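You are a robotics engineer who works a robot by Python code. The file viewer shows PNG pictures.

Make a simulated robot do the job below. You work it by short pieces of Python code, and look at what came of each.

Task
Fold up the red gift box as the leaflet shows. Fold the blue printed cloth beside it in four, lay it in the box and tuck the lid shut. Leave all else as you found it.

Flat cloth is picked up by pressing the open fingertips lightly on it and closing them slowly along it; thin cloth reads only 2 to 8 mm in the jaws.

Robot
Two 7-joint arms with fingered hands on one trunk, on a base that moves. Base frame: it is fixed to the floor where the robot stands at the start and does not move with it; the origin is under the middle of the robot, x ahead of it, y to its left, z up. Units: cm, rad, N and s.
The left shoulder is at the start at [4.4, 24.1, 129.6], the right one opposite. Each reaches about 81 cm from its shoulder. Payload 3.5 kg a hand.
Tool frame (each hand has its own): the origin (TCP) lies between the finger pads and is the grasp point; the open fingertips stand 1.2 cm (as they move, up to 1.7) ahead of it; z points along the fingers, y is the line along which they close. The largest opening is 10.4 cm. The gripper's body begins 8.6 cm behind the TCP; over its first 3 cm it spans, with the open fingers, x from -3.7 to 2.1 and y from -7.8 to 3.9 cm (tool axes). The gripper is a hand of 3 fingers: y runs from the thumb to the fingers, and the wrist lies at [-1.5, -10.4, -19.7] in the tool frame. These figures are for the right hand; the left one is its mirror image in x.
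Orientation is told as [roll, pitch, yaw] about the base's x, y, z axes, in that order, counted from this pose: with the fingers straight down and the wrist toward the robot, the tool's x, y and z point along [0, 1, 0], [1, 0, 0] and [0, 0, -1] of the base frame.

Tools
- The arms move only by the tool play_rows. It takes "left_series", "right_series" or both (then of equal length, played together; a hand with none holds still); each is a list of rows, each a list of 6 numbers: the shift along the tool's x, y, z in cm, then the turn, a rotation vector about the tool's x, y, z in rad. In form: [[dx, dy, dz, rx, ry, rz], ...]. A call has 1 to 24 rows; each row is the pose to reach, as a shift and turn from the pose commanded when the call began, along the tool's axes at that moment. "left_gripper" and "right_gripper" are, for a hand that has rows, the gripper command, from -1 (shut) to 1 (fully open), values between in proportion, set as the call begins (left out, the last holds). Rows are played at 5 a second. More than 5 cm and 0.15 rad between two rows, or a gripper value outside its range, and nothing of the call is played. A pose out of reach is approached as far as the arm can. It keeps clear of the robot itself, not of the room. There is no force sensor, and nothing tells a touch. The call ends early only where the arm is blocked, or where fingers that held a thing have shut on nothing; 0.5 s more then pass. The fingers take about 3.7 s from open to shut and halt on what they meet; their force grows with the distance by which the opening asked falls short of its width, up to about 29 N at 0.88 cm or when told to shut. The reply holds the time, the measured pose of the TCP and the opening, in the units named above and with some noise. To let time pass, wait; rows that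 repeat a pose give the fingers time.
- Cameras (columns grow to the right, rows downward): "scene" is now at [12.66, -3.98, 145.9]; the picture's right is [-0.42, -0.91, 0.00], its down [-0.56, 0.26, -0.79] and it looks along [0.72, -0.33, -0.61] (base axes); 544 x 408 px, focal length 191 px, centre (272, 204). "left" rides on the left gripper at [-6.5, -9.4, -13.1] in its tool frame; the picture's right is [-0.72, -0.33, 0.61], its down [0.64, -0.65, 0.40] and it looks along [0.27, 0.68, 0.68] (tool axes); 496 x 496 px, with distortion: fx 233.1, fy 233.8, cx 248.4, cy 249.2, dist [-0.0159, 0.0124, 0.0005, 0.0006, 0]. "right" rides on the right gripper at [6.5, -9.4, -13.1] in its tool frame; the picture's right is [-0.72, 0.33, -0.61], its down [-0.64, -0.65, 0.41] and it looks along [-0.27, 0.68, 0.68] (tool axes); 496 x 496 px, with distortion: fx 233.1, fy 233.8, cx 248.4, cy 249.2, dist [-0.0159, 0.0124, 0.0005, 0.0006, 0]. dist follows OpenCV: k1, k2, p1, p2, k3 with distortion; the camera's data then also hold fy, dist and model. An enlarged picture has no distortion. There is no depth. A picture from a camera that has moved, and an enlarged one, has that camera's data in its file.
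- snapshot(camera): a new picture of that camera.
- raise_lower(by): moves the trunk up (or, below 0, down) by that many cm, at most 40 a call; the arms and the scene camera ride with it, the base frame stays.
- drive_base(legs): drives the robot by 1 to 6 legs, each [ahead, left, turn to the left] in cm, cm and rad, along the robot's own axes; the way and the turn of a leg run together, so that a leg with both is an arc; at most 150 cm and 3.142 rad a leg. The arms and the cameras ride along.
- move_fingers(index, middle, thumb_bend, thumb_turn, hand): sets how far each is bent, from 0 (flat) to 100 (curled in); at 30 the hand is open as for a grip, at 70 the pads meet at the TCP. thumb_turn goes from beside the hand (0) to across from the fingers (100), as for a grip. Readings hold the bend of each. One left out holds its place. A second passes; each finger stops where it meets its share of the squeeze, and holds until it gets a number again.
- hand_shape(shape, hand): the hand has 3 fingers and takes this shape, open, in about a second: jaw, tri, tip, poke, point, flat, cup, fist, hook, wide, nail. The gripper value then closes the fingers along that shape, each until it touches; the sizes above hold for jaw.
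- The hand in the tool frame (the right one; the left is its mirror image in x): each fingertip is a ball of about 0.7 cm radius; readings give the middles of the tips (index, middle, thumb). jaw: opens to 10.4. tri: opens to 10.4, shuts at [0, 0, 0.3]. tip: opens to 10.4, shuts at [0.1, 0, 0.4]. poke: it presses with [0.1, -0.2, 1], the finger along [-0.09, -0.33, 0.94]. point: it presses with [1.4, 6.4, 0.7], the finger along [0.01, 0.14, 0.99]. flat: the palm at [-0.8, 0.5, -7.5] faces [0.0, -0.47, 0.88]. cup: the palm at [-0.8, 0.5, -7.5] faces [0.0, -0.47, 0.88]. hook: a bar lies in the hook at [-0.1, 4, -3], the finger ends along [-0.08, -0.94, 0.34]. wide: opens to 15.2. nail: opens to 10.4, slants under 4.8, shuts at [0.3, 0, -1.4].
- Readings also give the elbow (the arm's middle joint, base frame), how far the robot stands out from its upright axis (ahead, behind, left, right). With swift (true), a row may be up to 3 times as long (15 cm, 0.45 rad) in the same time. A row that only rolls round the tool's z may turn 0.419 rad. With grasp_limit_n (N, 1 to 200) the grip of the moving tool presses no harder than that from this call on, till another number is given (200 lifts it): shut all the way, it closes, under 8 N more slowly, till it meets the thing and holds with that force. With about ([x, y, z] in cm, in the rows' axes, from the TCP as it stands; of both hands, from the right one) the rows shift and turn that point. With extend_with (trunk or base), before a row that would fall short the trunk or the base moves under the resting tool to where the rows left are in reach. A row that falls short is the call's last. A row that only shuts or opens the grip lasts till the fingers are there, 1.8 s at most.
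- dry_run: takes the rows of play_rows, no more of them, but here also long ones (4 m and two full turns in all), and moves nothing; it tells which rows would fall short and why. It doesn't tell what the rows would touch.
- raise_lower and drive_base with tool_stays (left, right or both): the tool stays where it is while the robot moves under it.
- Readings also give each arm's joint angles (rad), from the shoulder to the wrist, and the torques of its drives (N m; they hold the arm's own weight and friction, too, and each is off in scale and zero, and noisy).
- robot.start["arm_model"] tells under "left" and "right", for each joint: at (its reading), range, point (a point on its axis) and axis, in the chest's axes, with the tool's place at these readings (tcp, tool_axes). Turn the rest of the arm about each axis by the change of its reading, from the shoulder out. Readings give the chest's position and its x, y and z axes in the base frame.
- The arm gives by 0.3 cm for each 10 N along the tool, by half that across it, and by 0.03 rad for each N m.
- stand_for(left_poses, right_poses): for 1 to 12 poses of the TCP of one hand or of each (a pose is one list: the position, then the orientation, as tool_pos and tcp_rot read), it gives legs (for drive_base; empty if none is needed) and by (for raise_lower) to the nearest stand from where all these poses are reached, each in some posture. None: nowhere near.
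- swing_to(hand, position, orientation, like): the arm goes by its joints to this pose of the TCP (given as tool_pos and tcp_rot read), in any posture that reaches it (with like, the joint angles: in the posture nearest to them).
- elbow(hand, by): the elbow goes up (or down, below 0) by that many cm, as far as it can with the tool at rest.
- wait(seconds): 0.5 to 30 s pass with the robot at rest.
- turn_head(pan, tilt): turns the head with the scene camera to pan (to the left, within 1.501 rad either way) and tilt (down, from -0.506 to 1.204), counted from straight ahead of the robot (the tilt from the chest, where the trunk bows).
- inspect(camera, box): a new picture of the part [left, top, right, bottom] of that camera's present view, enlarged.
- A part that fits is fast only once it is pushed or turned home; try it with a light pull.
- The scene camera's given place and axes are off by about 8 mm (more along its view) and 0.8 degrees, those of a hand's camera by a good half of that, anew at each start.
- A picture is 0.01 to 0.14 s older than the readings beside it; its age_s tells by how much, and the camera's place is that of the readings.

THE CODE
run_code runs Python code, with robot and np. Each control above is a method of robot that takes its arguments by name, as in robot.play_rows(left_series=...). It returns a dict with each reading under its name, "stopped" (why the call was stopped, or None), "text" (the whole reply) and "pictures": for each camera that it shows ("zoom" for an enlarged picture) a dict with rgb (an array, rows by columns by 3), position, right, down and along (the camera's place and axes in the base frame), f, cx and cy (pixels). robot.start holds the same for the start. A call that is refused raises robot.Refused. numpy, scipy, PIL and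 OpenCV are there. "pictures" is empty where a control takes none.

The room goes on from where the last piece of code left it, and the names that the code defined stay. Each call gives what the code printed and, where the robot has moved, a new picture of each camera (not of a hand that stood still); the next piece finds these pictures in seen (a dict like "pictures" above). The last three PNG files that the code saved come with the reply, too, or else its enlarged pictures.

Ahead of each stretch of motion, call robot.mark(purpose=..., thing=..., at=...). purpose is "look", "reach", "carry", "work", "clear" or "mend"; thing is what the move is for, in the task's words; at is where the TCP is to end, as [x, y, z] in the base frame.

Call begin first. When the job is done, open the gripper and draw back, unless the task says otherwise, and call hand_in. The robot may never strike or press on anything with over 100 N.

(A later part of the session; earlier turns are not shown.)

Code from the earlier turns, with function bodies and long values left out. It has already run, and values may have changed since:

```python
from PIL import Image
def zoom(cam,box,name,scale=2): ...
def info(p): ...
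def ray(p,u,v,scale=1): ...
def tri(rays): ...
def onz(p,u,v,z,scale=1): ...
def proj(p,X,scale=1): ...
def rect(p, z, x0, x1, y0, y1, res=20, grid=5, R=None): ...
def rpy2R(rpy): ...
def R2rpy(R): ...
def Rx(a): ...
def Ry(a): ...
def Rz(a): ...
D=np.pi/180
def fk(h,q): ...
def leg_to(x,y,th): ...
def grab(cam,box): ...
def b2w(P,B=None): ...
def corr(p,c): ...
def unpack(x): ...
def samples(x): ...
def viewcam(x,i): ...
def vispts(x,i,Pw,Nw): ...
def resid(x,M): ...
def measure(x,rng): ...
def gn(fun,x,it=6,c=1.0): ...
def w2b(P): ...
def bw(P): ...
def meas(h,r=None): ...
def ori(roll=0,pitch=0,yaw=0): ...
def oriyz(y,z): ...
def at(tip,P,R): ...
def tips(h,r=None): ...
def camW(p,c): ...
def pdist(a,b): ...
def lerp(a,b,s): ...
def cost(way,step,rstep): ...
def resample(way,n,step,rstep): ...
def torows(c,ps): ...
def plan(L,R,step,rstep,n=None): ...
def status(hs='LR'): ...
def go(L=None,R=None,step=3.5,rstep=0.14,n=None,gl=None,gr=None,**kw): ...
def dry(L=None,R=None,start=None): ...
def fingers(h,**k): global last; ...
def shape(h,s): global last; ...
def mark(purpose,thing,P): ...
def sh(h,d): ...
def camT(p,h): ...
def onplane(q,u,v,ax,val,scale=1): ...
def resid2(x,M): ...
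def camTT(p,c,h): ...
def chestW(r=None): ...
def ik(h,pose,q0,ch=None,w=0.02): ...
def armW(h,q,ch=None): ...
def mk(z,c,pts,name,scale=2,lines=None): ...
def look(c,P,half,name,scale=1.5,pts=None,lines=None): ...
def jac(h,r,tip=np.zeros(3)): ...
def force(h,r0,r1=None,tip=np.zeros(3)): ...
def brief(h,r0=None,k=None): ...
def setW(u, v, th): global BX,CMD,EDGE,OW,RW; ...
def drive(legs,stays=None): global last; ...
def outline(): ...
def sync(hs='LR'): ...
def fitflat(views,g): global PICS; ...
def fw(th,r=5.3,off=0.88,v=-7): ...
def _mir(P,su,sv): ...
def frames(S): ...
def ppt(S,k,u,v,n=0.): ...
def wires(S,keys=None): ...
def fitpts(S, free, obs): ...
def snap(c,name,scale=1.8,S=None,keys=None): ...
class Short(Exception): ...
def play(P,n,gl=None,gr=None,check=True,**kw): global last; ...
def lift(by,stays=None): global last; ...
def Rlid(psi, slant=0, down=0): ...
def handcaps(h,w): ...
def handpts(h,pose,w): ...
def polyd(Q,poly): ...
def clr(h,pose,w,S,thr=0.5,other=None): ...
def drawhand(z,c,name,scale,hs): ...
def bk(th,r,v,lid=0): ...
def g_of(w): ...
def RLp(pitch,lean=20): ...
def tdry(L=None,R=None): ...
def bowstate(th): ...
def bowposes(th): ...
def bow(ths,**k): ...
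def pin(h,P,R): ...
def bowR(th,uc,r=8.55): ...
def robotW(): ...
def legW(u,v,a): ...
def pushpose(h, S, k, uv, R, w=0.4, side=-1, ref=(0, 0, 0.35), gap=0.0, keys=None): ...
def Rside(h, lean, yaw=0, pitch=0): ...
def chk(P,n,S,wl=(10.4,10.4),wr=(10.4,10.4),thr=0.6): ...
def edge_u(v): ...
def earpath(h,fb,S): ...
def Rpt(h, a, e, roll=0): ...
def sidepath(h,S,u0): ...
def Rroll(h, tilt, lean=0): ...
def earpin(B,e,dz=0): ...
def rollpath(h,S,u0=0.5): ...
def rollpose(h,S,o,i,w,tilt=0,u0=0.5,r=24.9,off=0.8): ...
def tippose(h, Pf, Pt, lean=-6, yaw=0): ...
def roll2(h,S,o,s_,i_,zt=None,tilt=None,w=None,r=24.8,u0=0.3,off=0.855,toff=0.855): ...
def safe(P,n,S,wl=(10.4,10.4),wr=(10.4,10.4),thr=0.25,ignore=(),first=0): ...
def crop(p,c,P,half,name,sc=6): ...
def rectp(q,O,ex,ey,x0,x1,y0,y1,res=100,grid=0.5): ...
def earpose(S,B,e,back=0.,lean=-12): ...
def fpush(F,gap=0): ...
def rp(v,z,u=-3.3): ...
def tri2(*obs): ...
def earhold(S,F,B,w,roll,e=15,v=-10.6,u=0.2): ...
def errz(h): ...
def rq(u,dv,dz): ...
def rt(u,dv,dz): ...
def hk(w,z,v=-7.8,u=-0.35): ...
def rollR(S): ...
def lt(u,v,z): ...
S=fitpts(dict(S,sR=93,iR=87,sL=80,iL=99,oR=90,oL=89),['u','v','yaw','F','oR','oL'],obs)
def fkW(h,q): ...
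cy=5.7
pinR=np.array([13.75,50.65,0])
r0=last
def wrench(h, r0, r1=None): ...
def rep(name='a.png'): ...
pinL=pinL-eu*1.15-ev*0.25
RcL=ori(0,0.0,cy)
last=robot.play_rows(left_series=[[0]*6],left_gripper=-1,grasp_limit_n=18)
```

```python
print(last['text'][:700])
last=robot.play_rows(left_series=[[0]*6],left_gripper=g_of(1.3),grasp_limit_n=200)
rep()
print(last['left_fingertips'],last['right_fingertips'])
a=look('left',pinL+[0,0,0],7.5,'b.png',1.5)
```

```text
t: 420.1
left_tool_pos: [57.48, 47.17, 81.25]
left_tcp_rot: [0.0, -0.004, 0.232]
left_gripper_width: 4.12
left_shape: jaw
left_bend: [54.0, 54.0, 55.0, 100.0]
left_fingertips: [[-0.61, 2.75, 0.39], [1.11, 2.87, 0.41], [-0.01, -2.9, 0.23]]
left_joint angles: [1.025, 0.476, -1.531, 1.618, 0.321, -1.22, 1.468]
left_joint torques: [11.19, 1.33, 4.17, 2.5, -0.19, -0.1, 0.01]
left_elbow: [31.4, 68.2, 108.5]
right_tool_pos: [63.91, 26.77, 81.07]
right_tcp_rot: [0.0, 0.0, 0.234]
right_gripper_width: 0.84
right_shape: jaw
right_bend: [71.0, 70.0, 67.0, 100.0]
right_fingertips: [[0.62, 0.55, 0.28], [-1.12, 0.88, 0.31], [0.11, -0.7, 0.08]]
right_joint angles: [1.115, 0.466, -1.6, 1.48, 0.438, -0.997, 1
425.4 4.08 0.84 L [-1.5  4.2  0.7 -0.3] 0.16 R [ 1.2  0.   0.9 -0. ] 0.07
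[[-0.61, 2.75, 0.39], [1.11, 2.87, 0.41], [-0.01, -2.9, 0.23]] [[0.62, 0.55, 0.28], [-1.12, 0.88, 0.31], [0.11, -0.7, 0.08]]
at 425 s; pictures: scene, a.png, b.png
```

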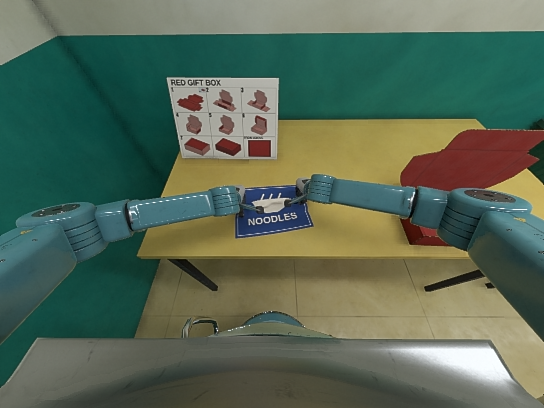

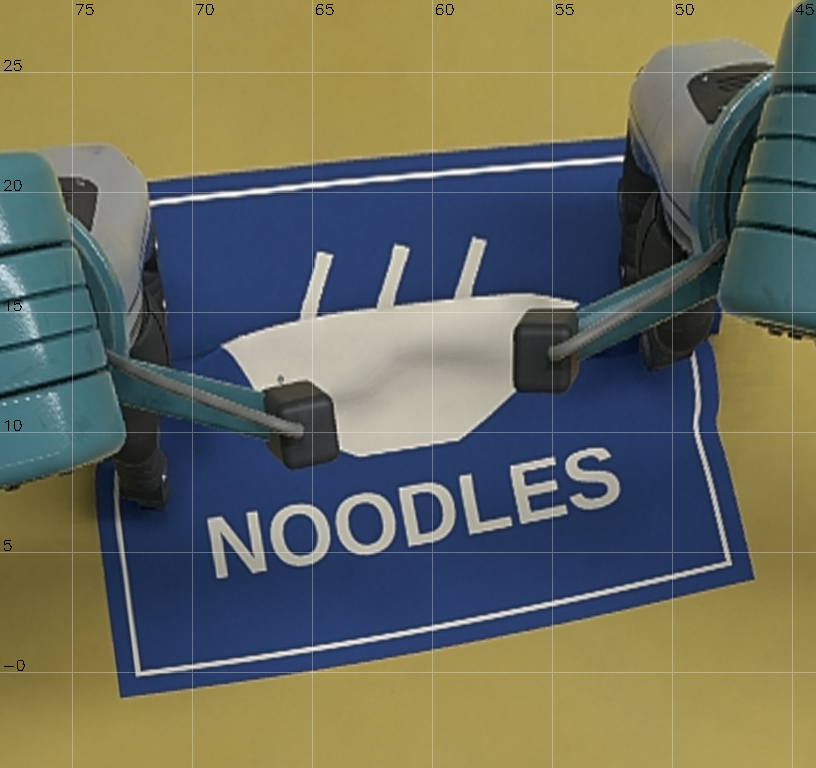

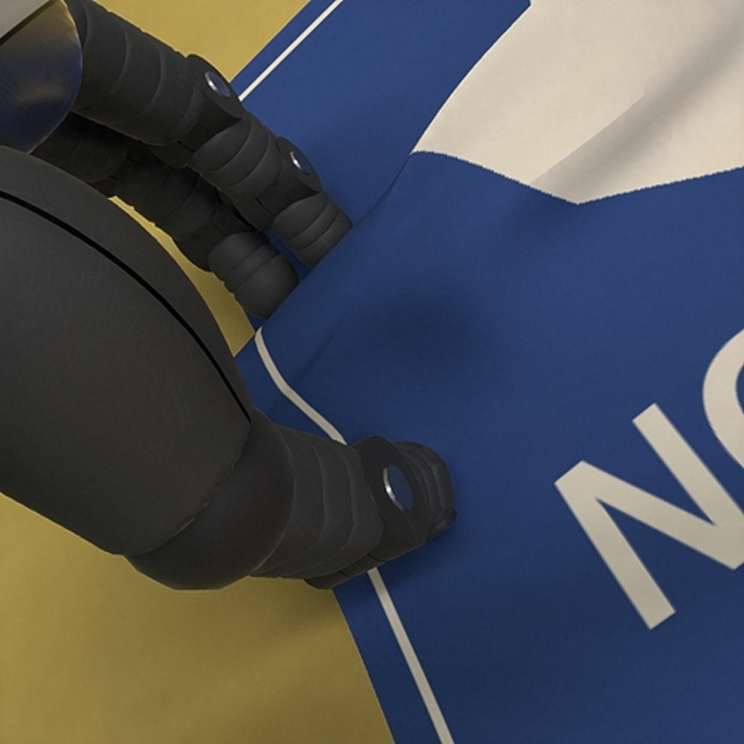

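```python
mark('mend','blue printed cloth',pinL+[0,0,0.95])
last=robot.play_rows(left_series=[[0]*6],left_gripper=g_of(4.9))
print(last['t'],last['left_gripper_width'],last['left_bend'])
go(L=[(pinL+[0,0,0.95],RcL)],n=1)
last=robot.play_rows(left_series=[[0]*6],left_gripper=-1)
rep()
print(last['left_fingertips'],last['right_fingertips'],last['left_bend'])
a=look('left',pinL+[0,0,0],7.5,'b.png',1.5)
```

```text
426.7 4.98 [51.0, 52.0, 50.0, 100.0]
430.0 0.0 0.84 L [-14.5  21.9  -0.9   0.1] 0.32 R [ 1.3 -0.5  0.5 -0.1] 0.07
[[-0.56, 0.38, 0.61], [0.93, 0.22, 0.5], [-0.1, -0.88, 0.44]] [[0.62, 0.55, 0.28], [-1.12, 0.88, 0.31], [0.11, -0.7, 0.08]] [69.0, 71.0, 70.0, 100.0]
at 430 s; pictures: scene, left, a.png, b.png
```

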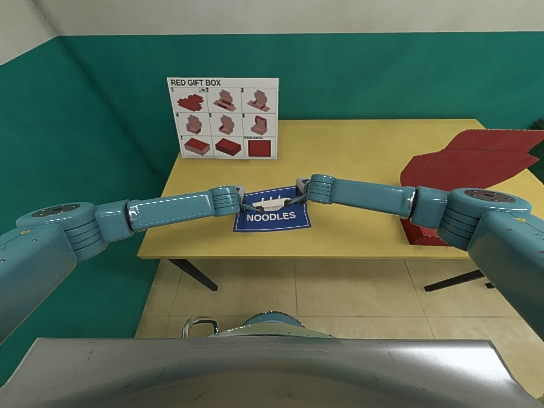

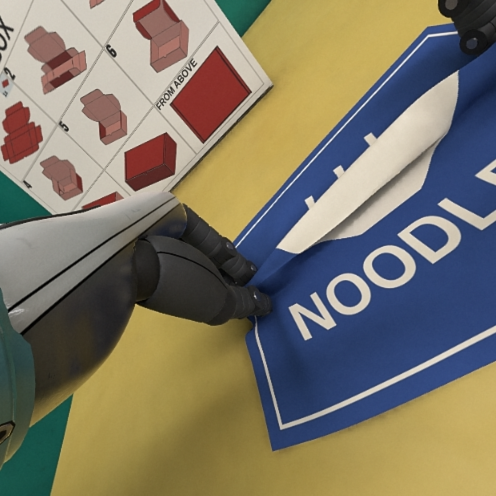

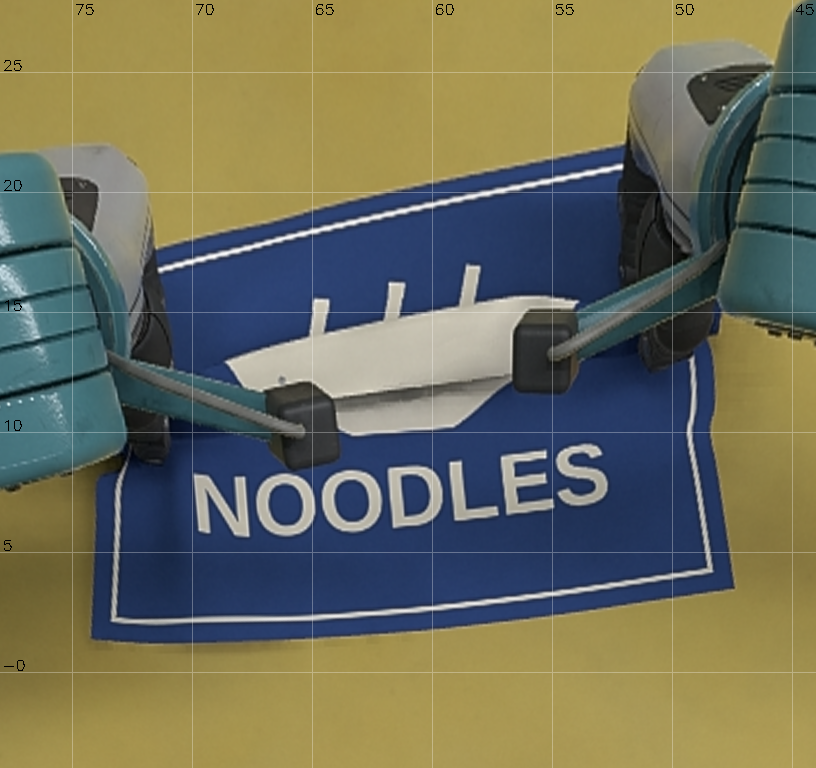

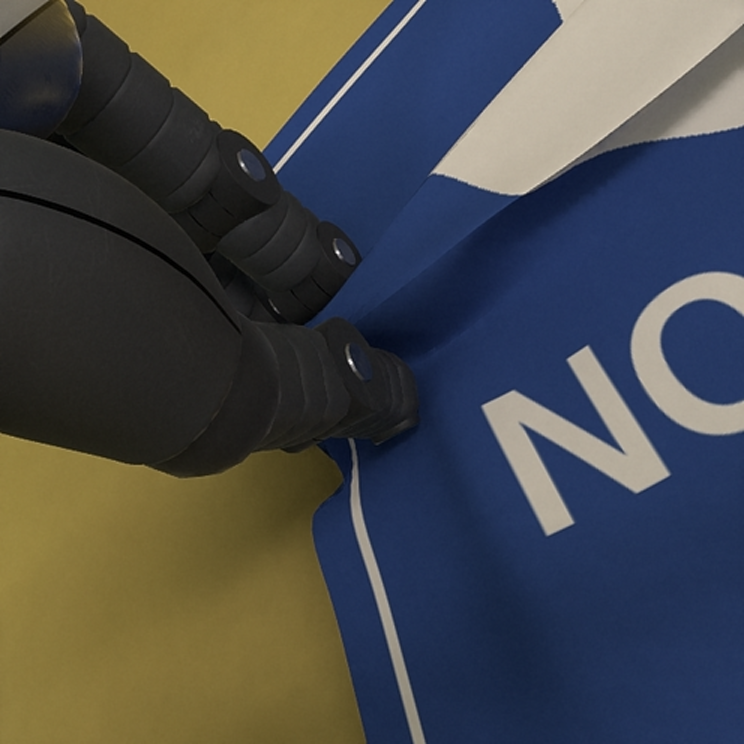

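```python
def pair(c,yaw,pitch,sep=21.6):
    e=Rz(yaw*D)[:,1];c=np.array(c,float);Rr_=ori(0,pitch,yaw)
    return (c+e*sep/2,Rr_),(c-e*sep/2,Rr_)
a,b=pair([13.2,61.2,5.0],6.5,-3)
mark('work','blue printed cloth',a[0])
try: go(L=[a],R=[b],n=4)
except Short as e: print(e)
rep()
a=look('left',a[0]+[0,-2,-2],9,'b.png',1.3);b=look('right',b[0]+[0,2,-2],9,'c.png',1.3)
```

```text
431.7 0.0 0.84 L [ 0.4 -0.3  0.2  0. ] 0.02 R [ 10.5 -10.9  -0.8  -0. ] 0.05
at 432 s; pictures: scene, right, left, a.png, b.png, c.png
```

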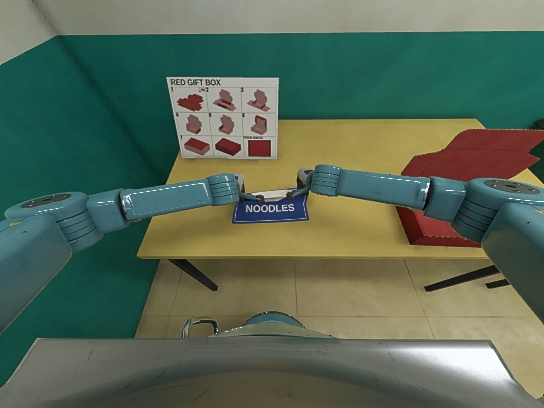

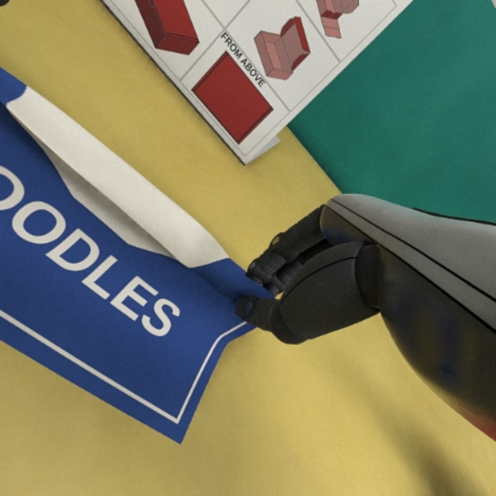

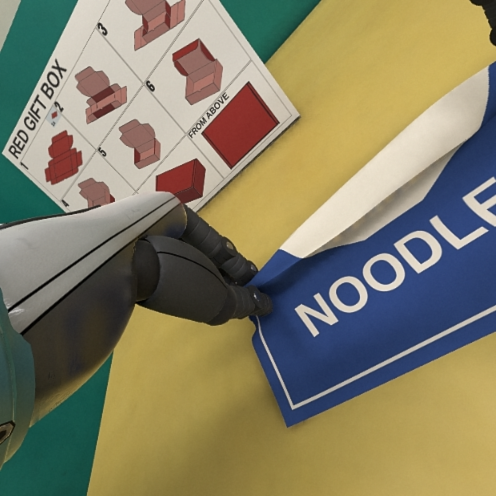

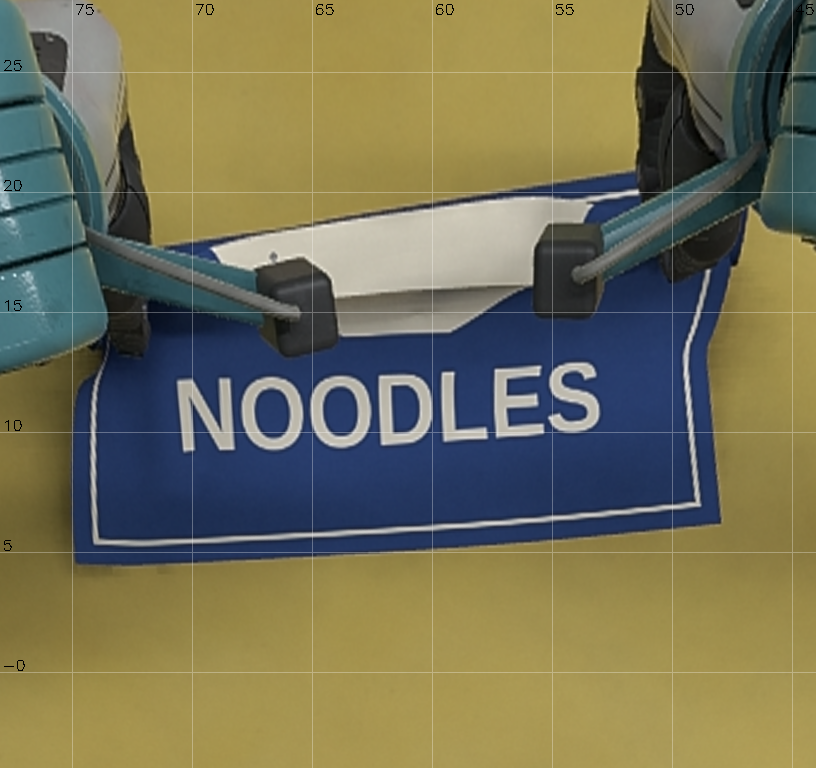

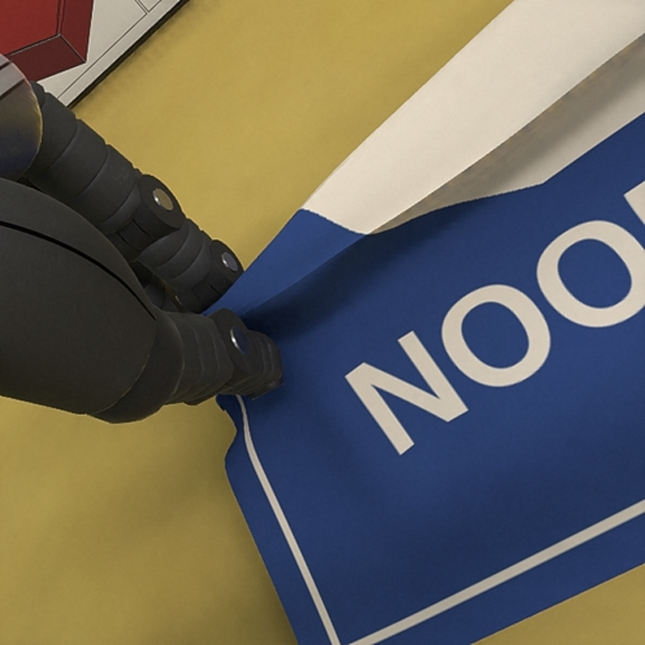

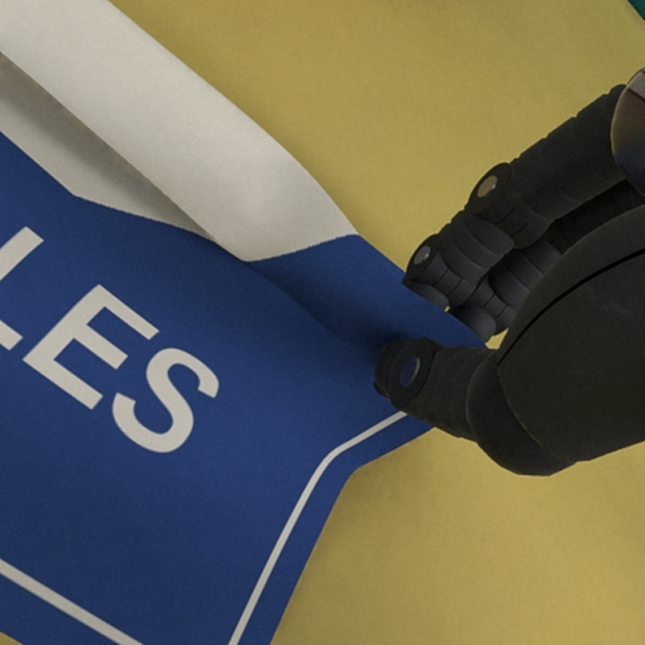

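```python
a,b=pair([18.5,61.0,12.5],2.0,-8)
mark('work','blue printed cloth',a[0])
try: go(L=[a],R=[b],n=7)
except Short as e: print(e)
print(last['t'],last['left_gripper_width'],last['right_gripper_width'])
q=look('scene',[18,61,6],18,'a.png',1.5)
ql=snap('left','b.png',1.8);qr=snap('right','c.png',1.8)
```

```text
433.8 0.0 0.84
at 435 s; pictures: scene, right, left, a.png, b.png, c.png
```

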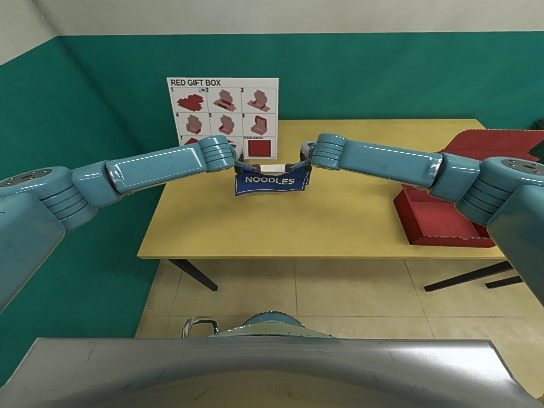

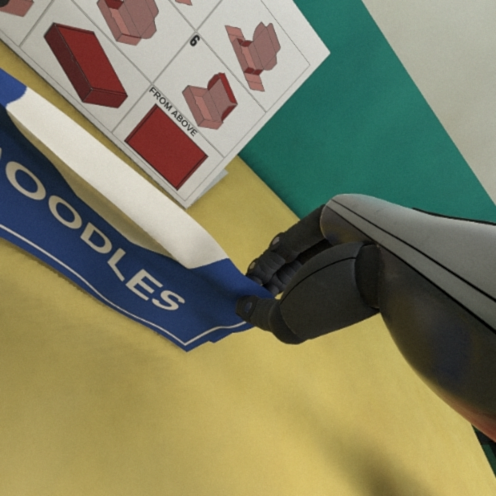

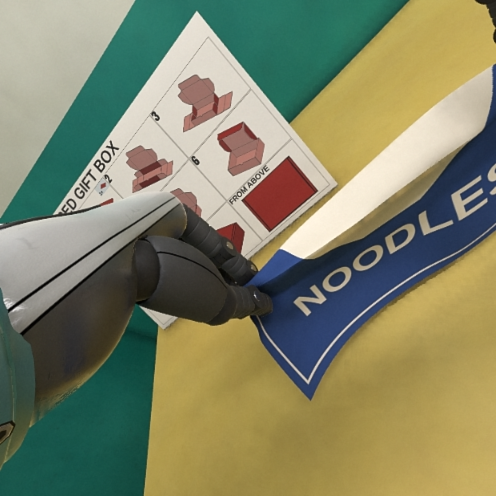

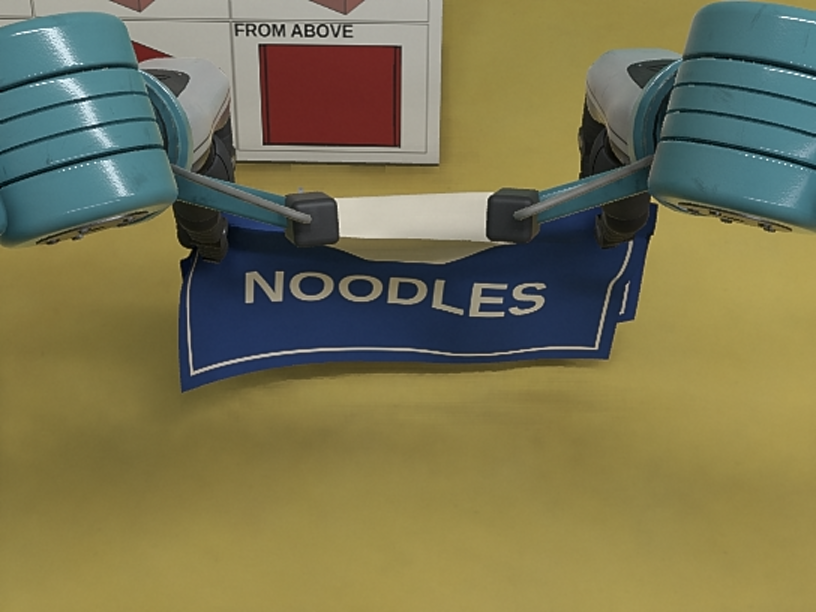

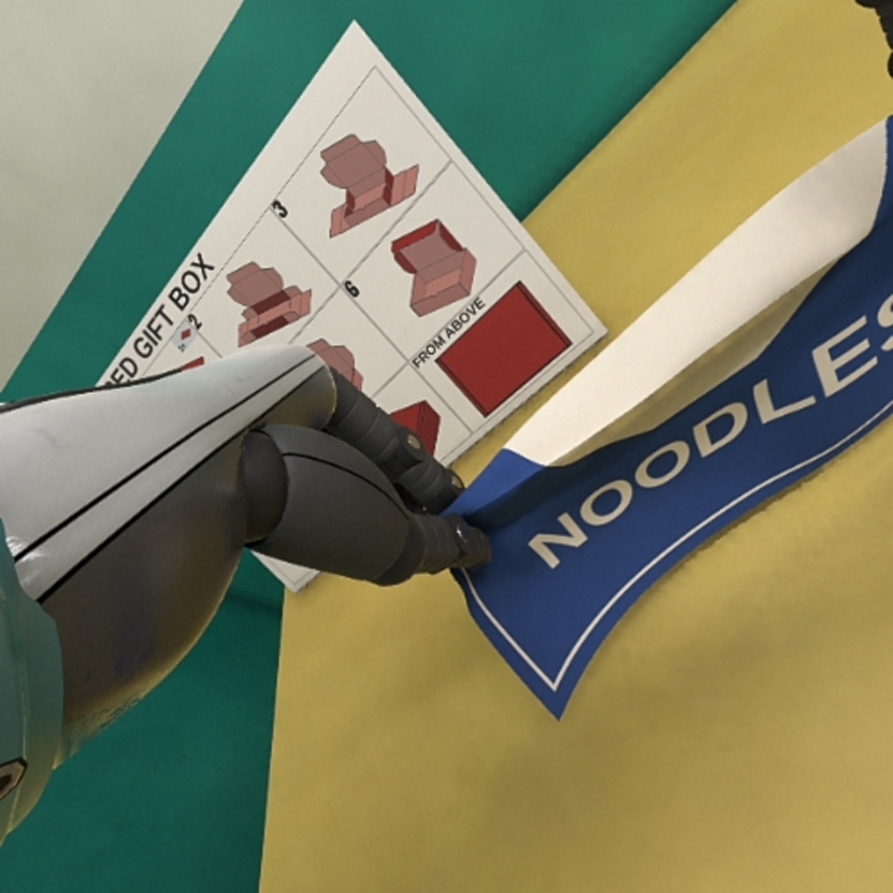

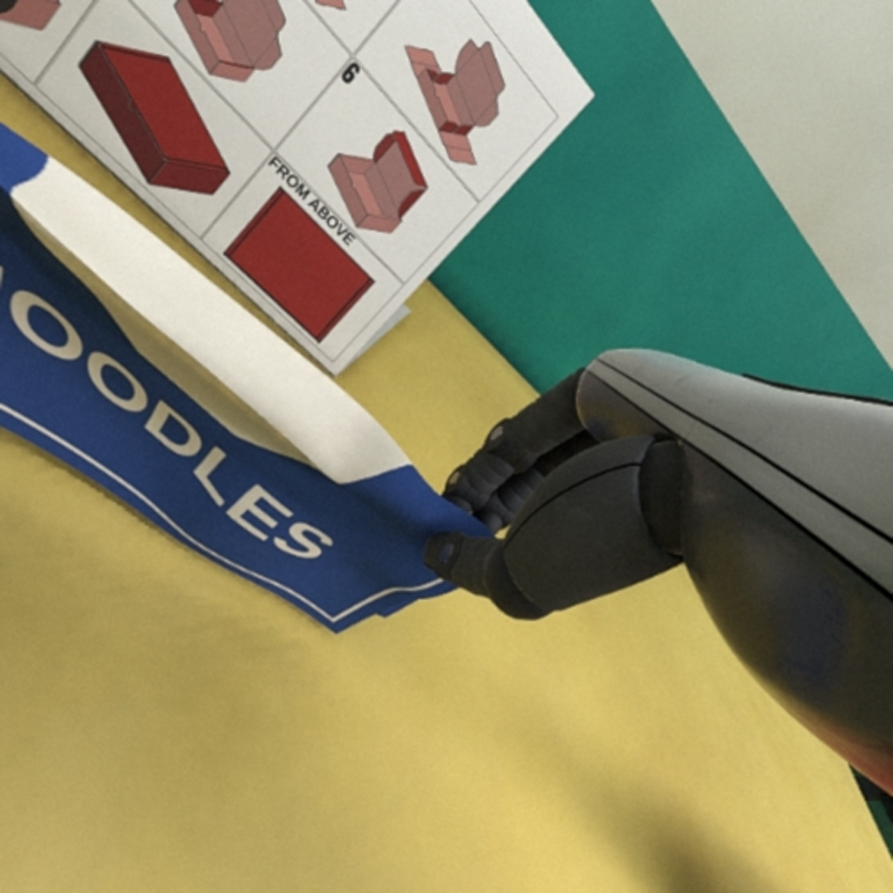

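```python
print(tri2((q,1.5,(183,392)),(ql,1.8,(558,719))))
print(tri2((q,1.5,(610,358)),(qr,1.8,(337,632))))
print(tri2((q,1.5,(634,319)),(qr,1.8,(384,616))))
print(tri2((q,1.5,(441,281)),(qr,1.8,(196,465))), tri2((q,1.5,(247,302)),(ql,1.8,(552,568))))
way=[pair([15.0,61,11.0],1.5,-20),pair([9.5,61,6.3],1.0,-34),pair([4.0,61,2.7],1.0,-45)]
tdry(L=[w[0] for w in way],R=[w[1] for w in way])
P,n=plan([w[0] for w in way],[w[1] for w in way],1.6,0.1);print(n)
try: safe(P,n,S,wl=(0,0),wr=(0.8,0.8),thr=0.6)
except Short as e: print(e)
hp=handpts('L',way[-1][0],3.0);print(type(hp), [np.shape(x) for x in hp] if isinstance(hp,(tuple,list)) else np.shape(hp))
```

```text
(array([12.72, 73.89,  4.98]), [0.05, 0.05])
(array([18.93, 48.65,  0.58]), [0.0, 0.0])
(array([20.01, 47.44,  3.07]), [0.0, 0.0])
(array([15.57, 59.15, 11.07]), [0.25, 0.25]) (array([17.28, 70.36,  7.47]), [0.01, 0.01])
every row is in reach
12
<class 'tuple'> [(112, 3), (112,), (112,)]
at 437 s; pictures: scene
```

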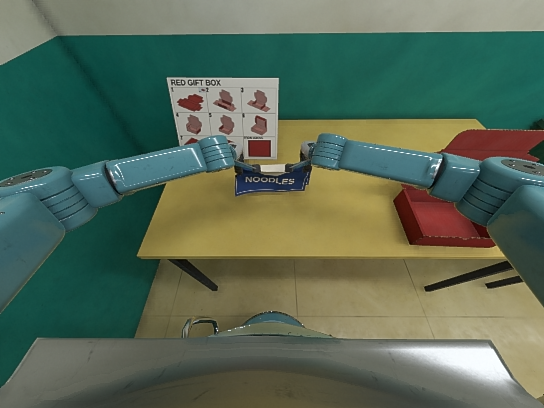

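```python
way=[pair([17.0,61,12.7],1.5,-30),pair([14.0,61,11.3],1.0,-45),pair([10.5,61,8.3],1.0,-45)]
end=pair([3.5,61,2.7],1.0,-45)
for w_ in (0,3):
    hp=handpts('L',end[0],w_);i=np.argmin(hp[0][:,2]-hp[1]);print(w_,(hp[0][i,2]-hp[1][i]).round(2),hp[2][i])
tdry(L=[w[0] for w in way]+[end[0]],R=[w[1] for w in way]+[end[1]])
mark('work','blue printed cloth',end[0][0])
try: go(L=[w[0] for w in way],R=[w[1] for w in way],n=10)
except Short as e: print(e)
print(last['t'],last['left_gripper_width'],last['right_gripper_width'])
q=look('scene',[14,61,4],18,'a.png',1.5)
ql=snap('left','b.png',1.5);qr=snap('right','c.png',1.5)
```

```text
0 1.2 t3
3 0.17 t3
every row is in reach
439.9 0.0 0.82
at 441 s; pictures: scene, right, left, a.png, b.png, c.png
```

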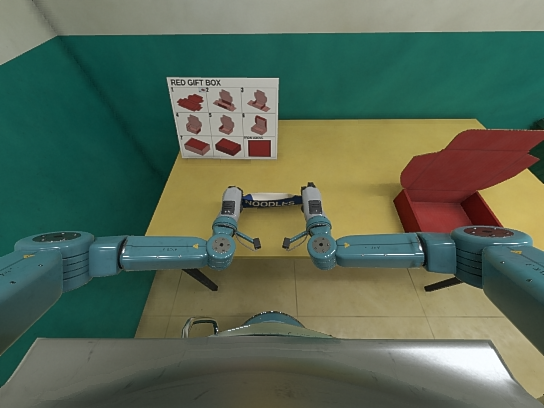

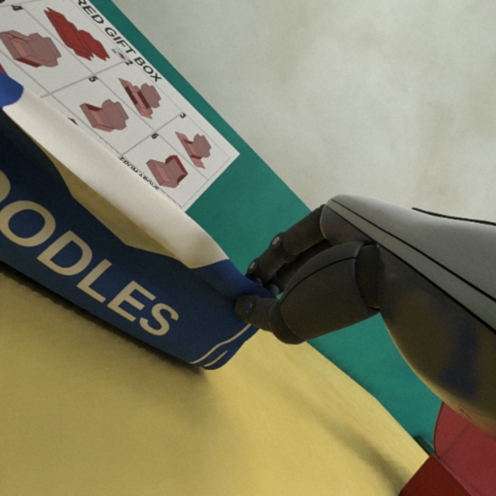

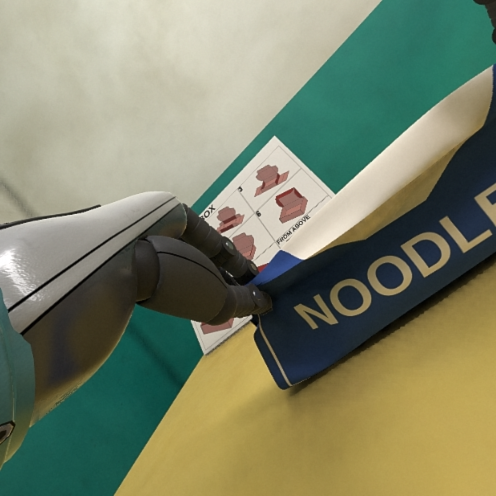

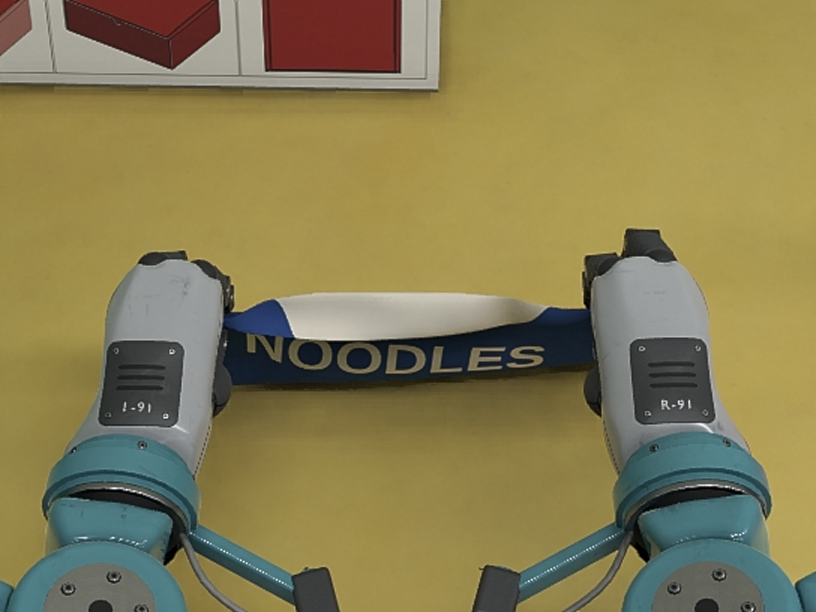

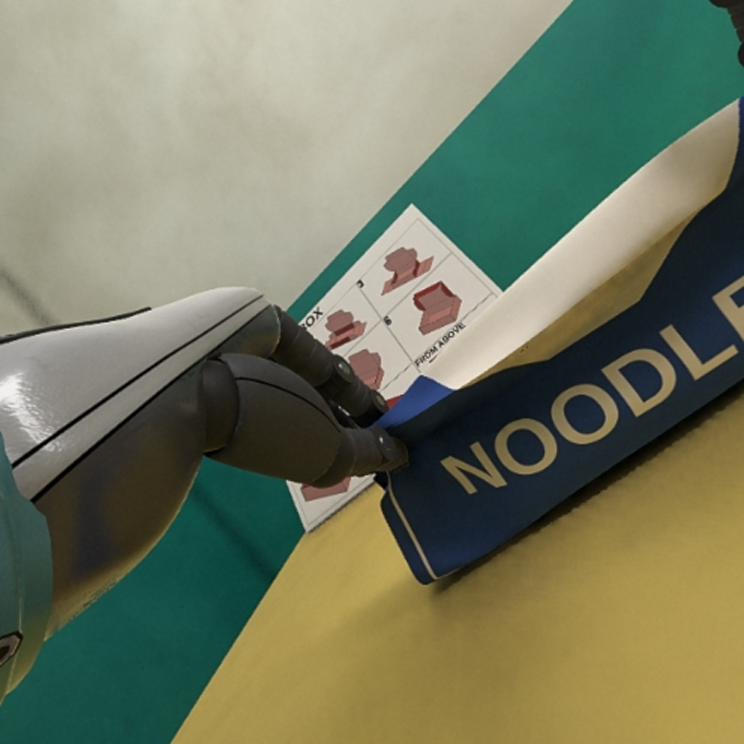

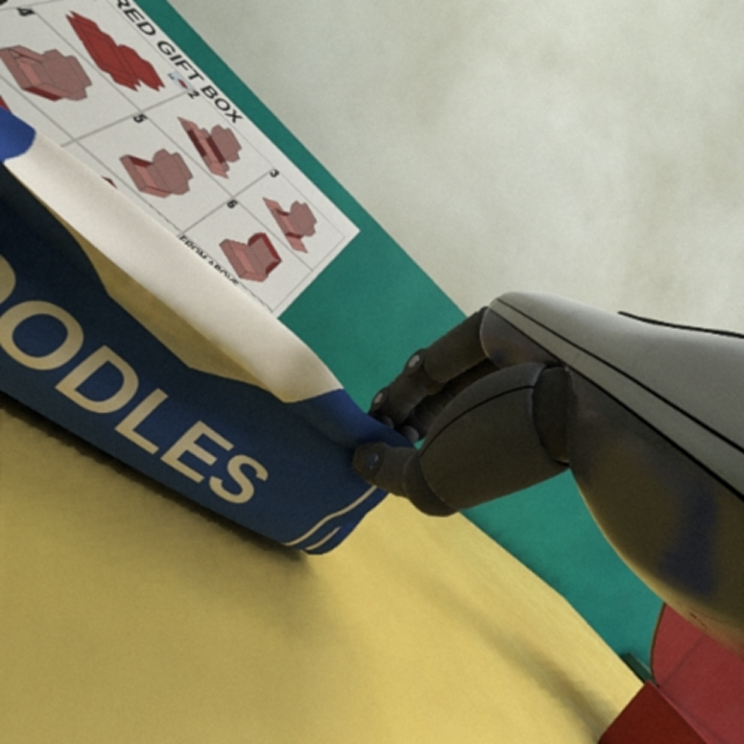

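```python
end=pair([3.3,61,3.0],1.0,-45)
try: go(L=[end[0]],R=[end[1]],n=7)
except Short as e: print(e)
print(last['t'],last['left_gripper_width'],last['right_gripper_width']);status()
q=look('scene',[8,61,1],18,'a.png',1.5);Image.fromarray(rect(q,0.3,-6,22,43,79,res=24,grid=5)).save('a.png')
ql=snap('left','b.png',1.5);qr=snap('right','c.png',1.5)
```

```text
446.1 0.0 0.82
L p [ 3.11 71.72  2.95] rpy [  0. -45.   1.] err [-0.   -0.08 -0.05] [ 0.1 -0.1  0.2] w 0.0 [68.0, 73.0, 70.0, 100.0] 
   tips [[3.82, 70.96, 2.91], [3.01, 72.72, 2.53], [2.81, 71.54, 2.08]] q [0.7, 0.53, -1.79, 1.78, -0.91, -1.51, 1.95]
R p [ 3.47 50.21  2.97] rpy [  0. -45.   1.] err [-0.02  0.01 -0.03] [ 0.2 -0.1 -0.1] w 0.82 [71.0, 70.0, 67.0, 100.0] 
   tips [[4.05, 50.84, 3.16], [4.33, 49.1, 3.37], [3.03, 50.32, 2.42]] q [0.74, 0.53, -1.83, 1.78, -0.89, -1.54, 1.98]
at 446 s; pictures: scene, right, left, a.png, b.png, c.png
```

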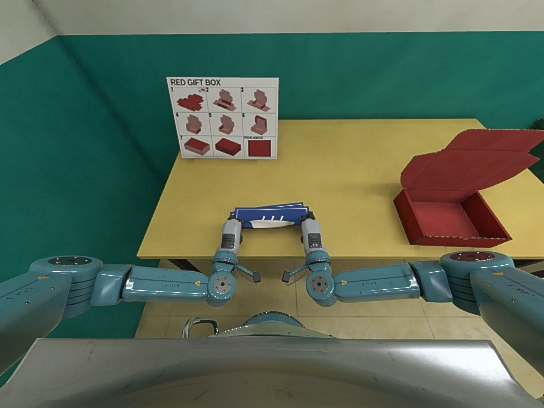

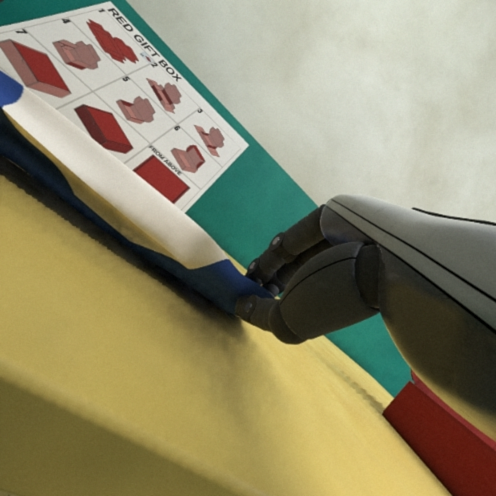

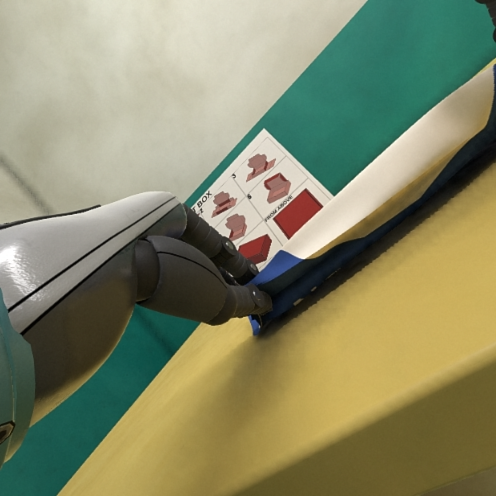

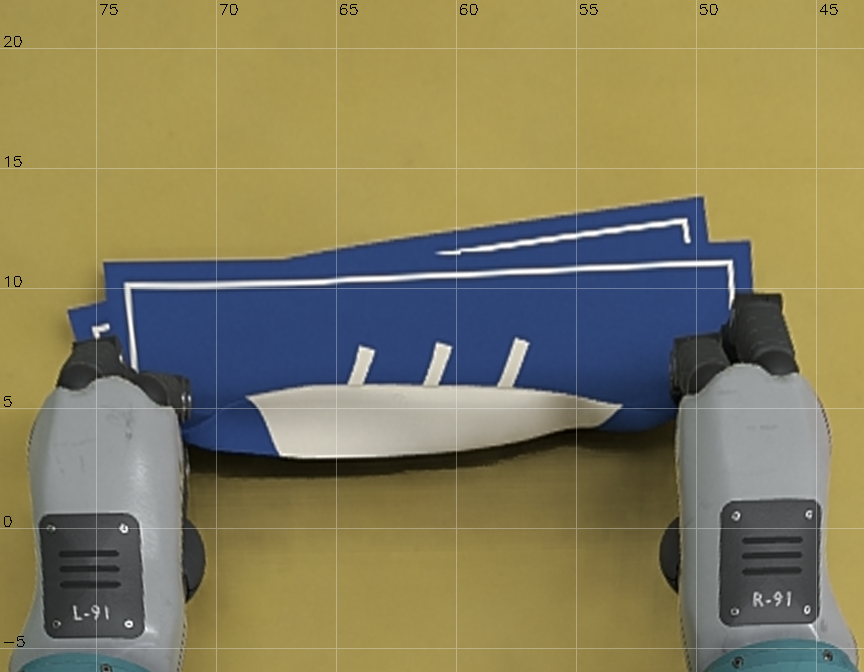

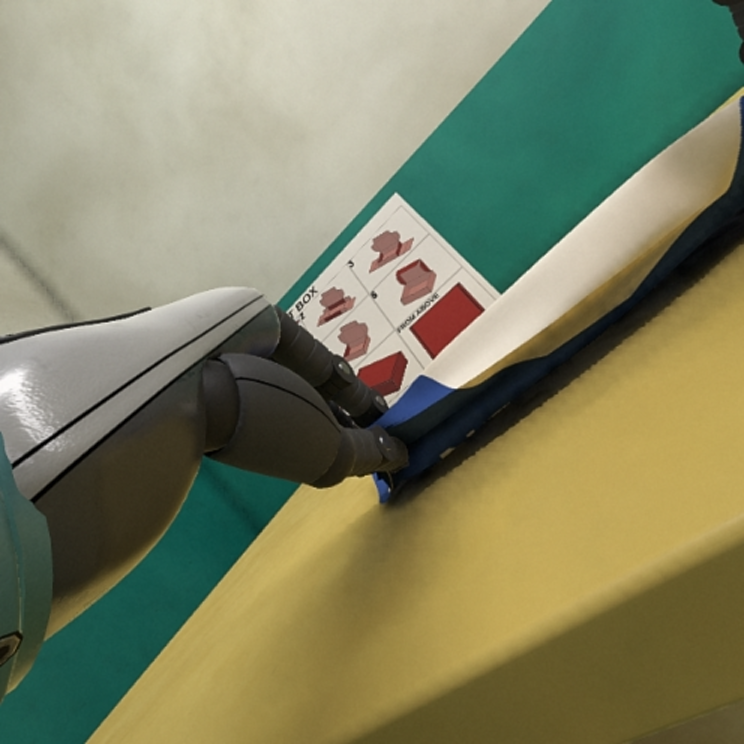

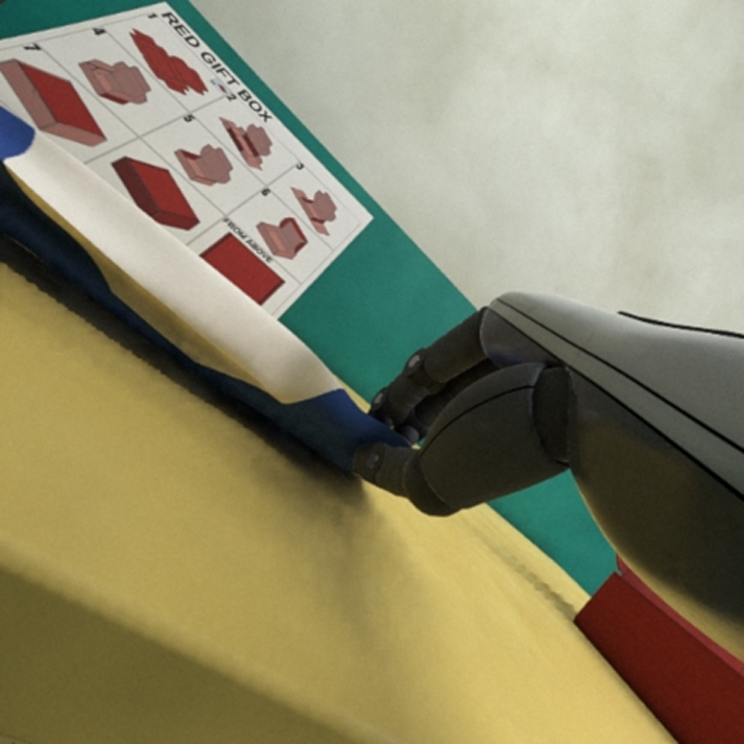

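```python
mark('clear','blue printed cloth',pair([-3.5,61,5],1,-40)[0][0])
last=robot.play_rows(left_series=[[0]*6],right_series=[[0]*6],left_gripper=g_of(3.3),right_gripper=g_of(3.3),grasp_limit_n=200)
print(last['t'],last['left_gripper_width'],last['right_gripper_width'])
w1=pair([-1.0,61,3.1],1,-43,23);w2=pair([-3.0,61,5.0],1,-36,27)
tdry(L=[w1[0],w2[0]],R=[w1[1],w2[1]])
try: go(L=[w1[0],w2[0]],R=[w1[1],w2[1]],n=6)
except Short as e: print(e)
q=look('scene',[6,61,1],18,'a.png',1.5);Image.fromarray(rect(q,0.3,-6,22,43,79,res=24,grid=5)).save('a.png')
ql=snap('left','b.png',1.5);qr=snap('right','c.png',1.5)
```

```text
447.4 3.28 3.4
every row is in reach
at 449 s; pictures: scene, right, left, a.png, b.png, c.png
```

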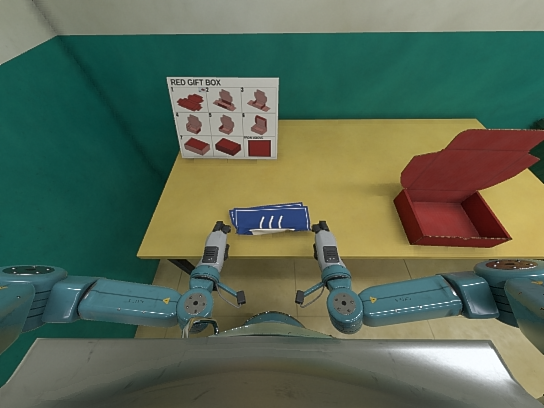

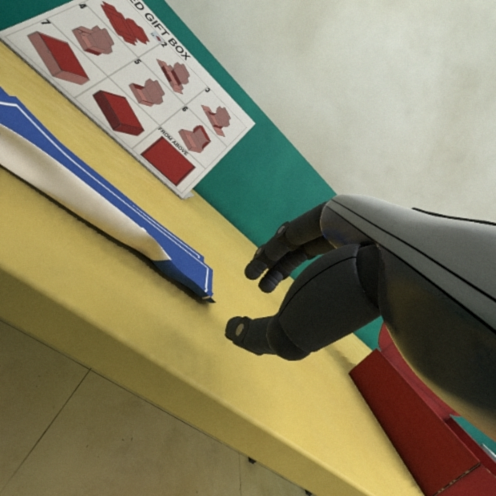

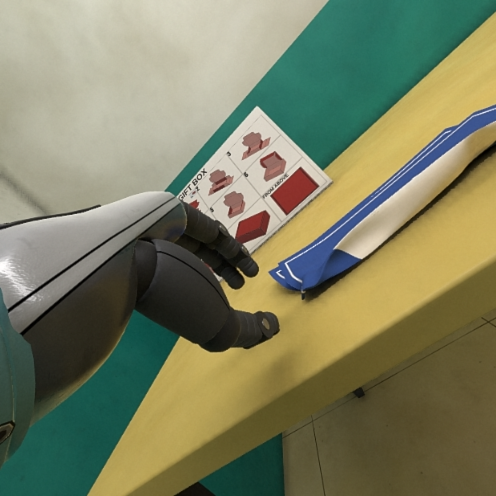

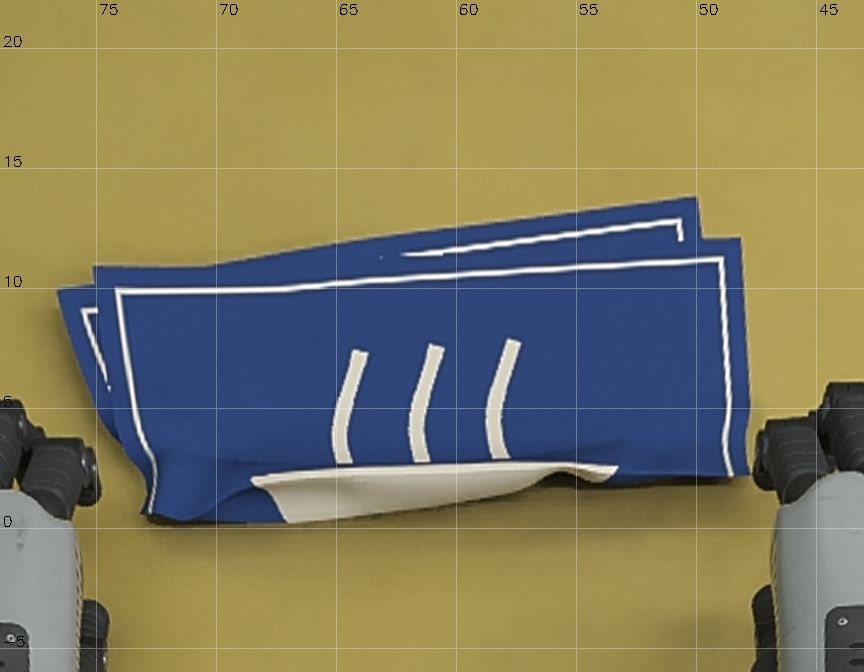

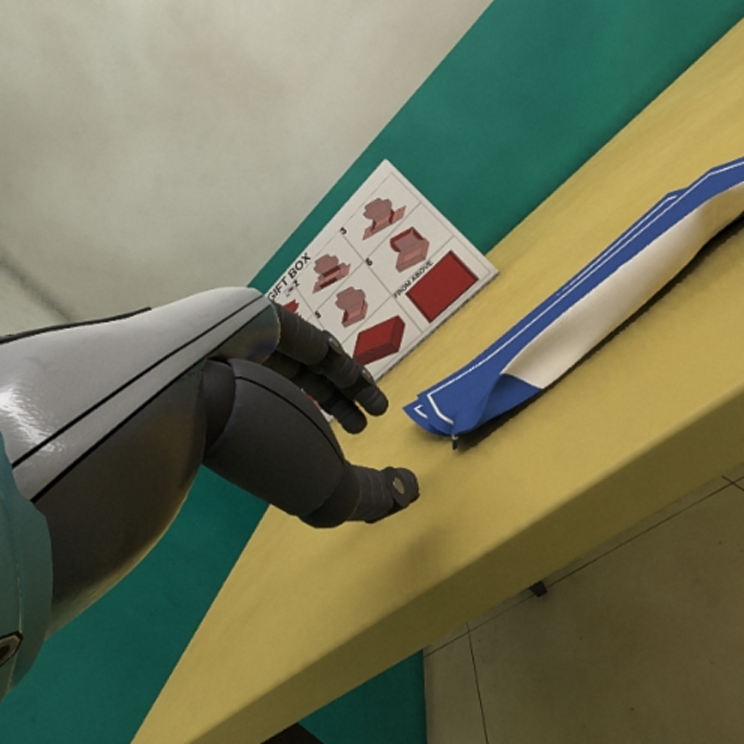

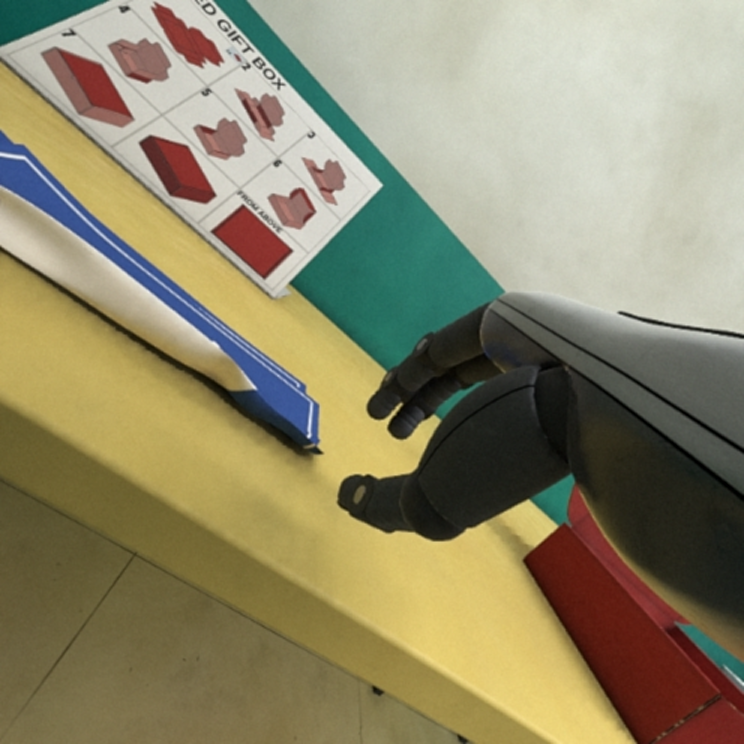

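```python
q=look('scene',[6,61,1],13.5,'a.png',2.0)
ql=look('left',[2,69,1],8,'b.png',1.8);qr=look('right',[3,53,1],8,'c.png',1.8)
```

```text
at 449 s; pictures: a.png, b.png, c.png
```

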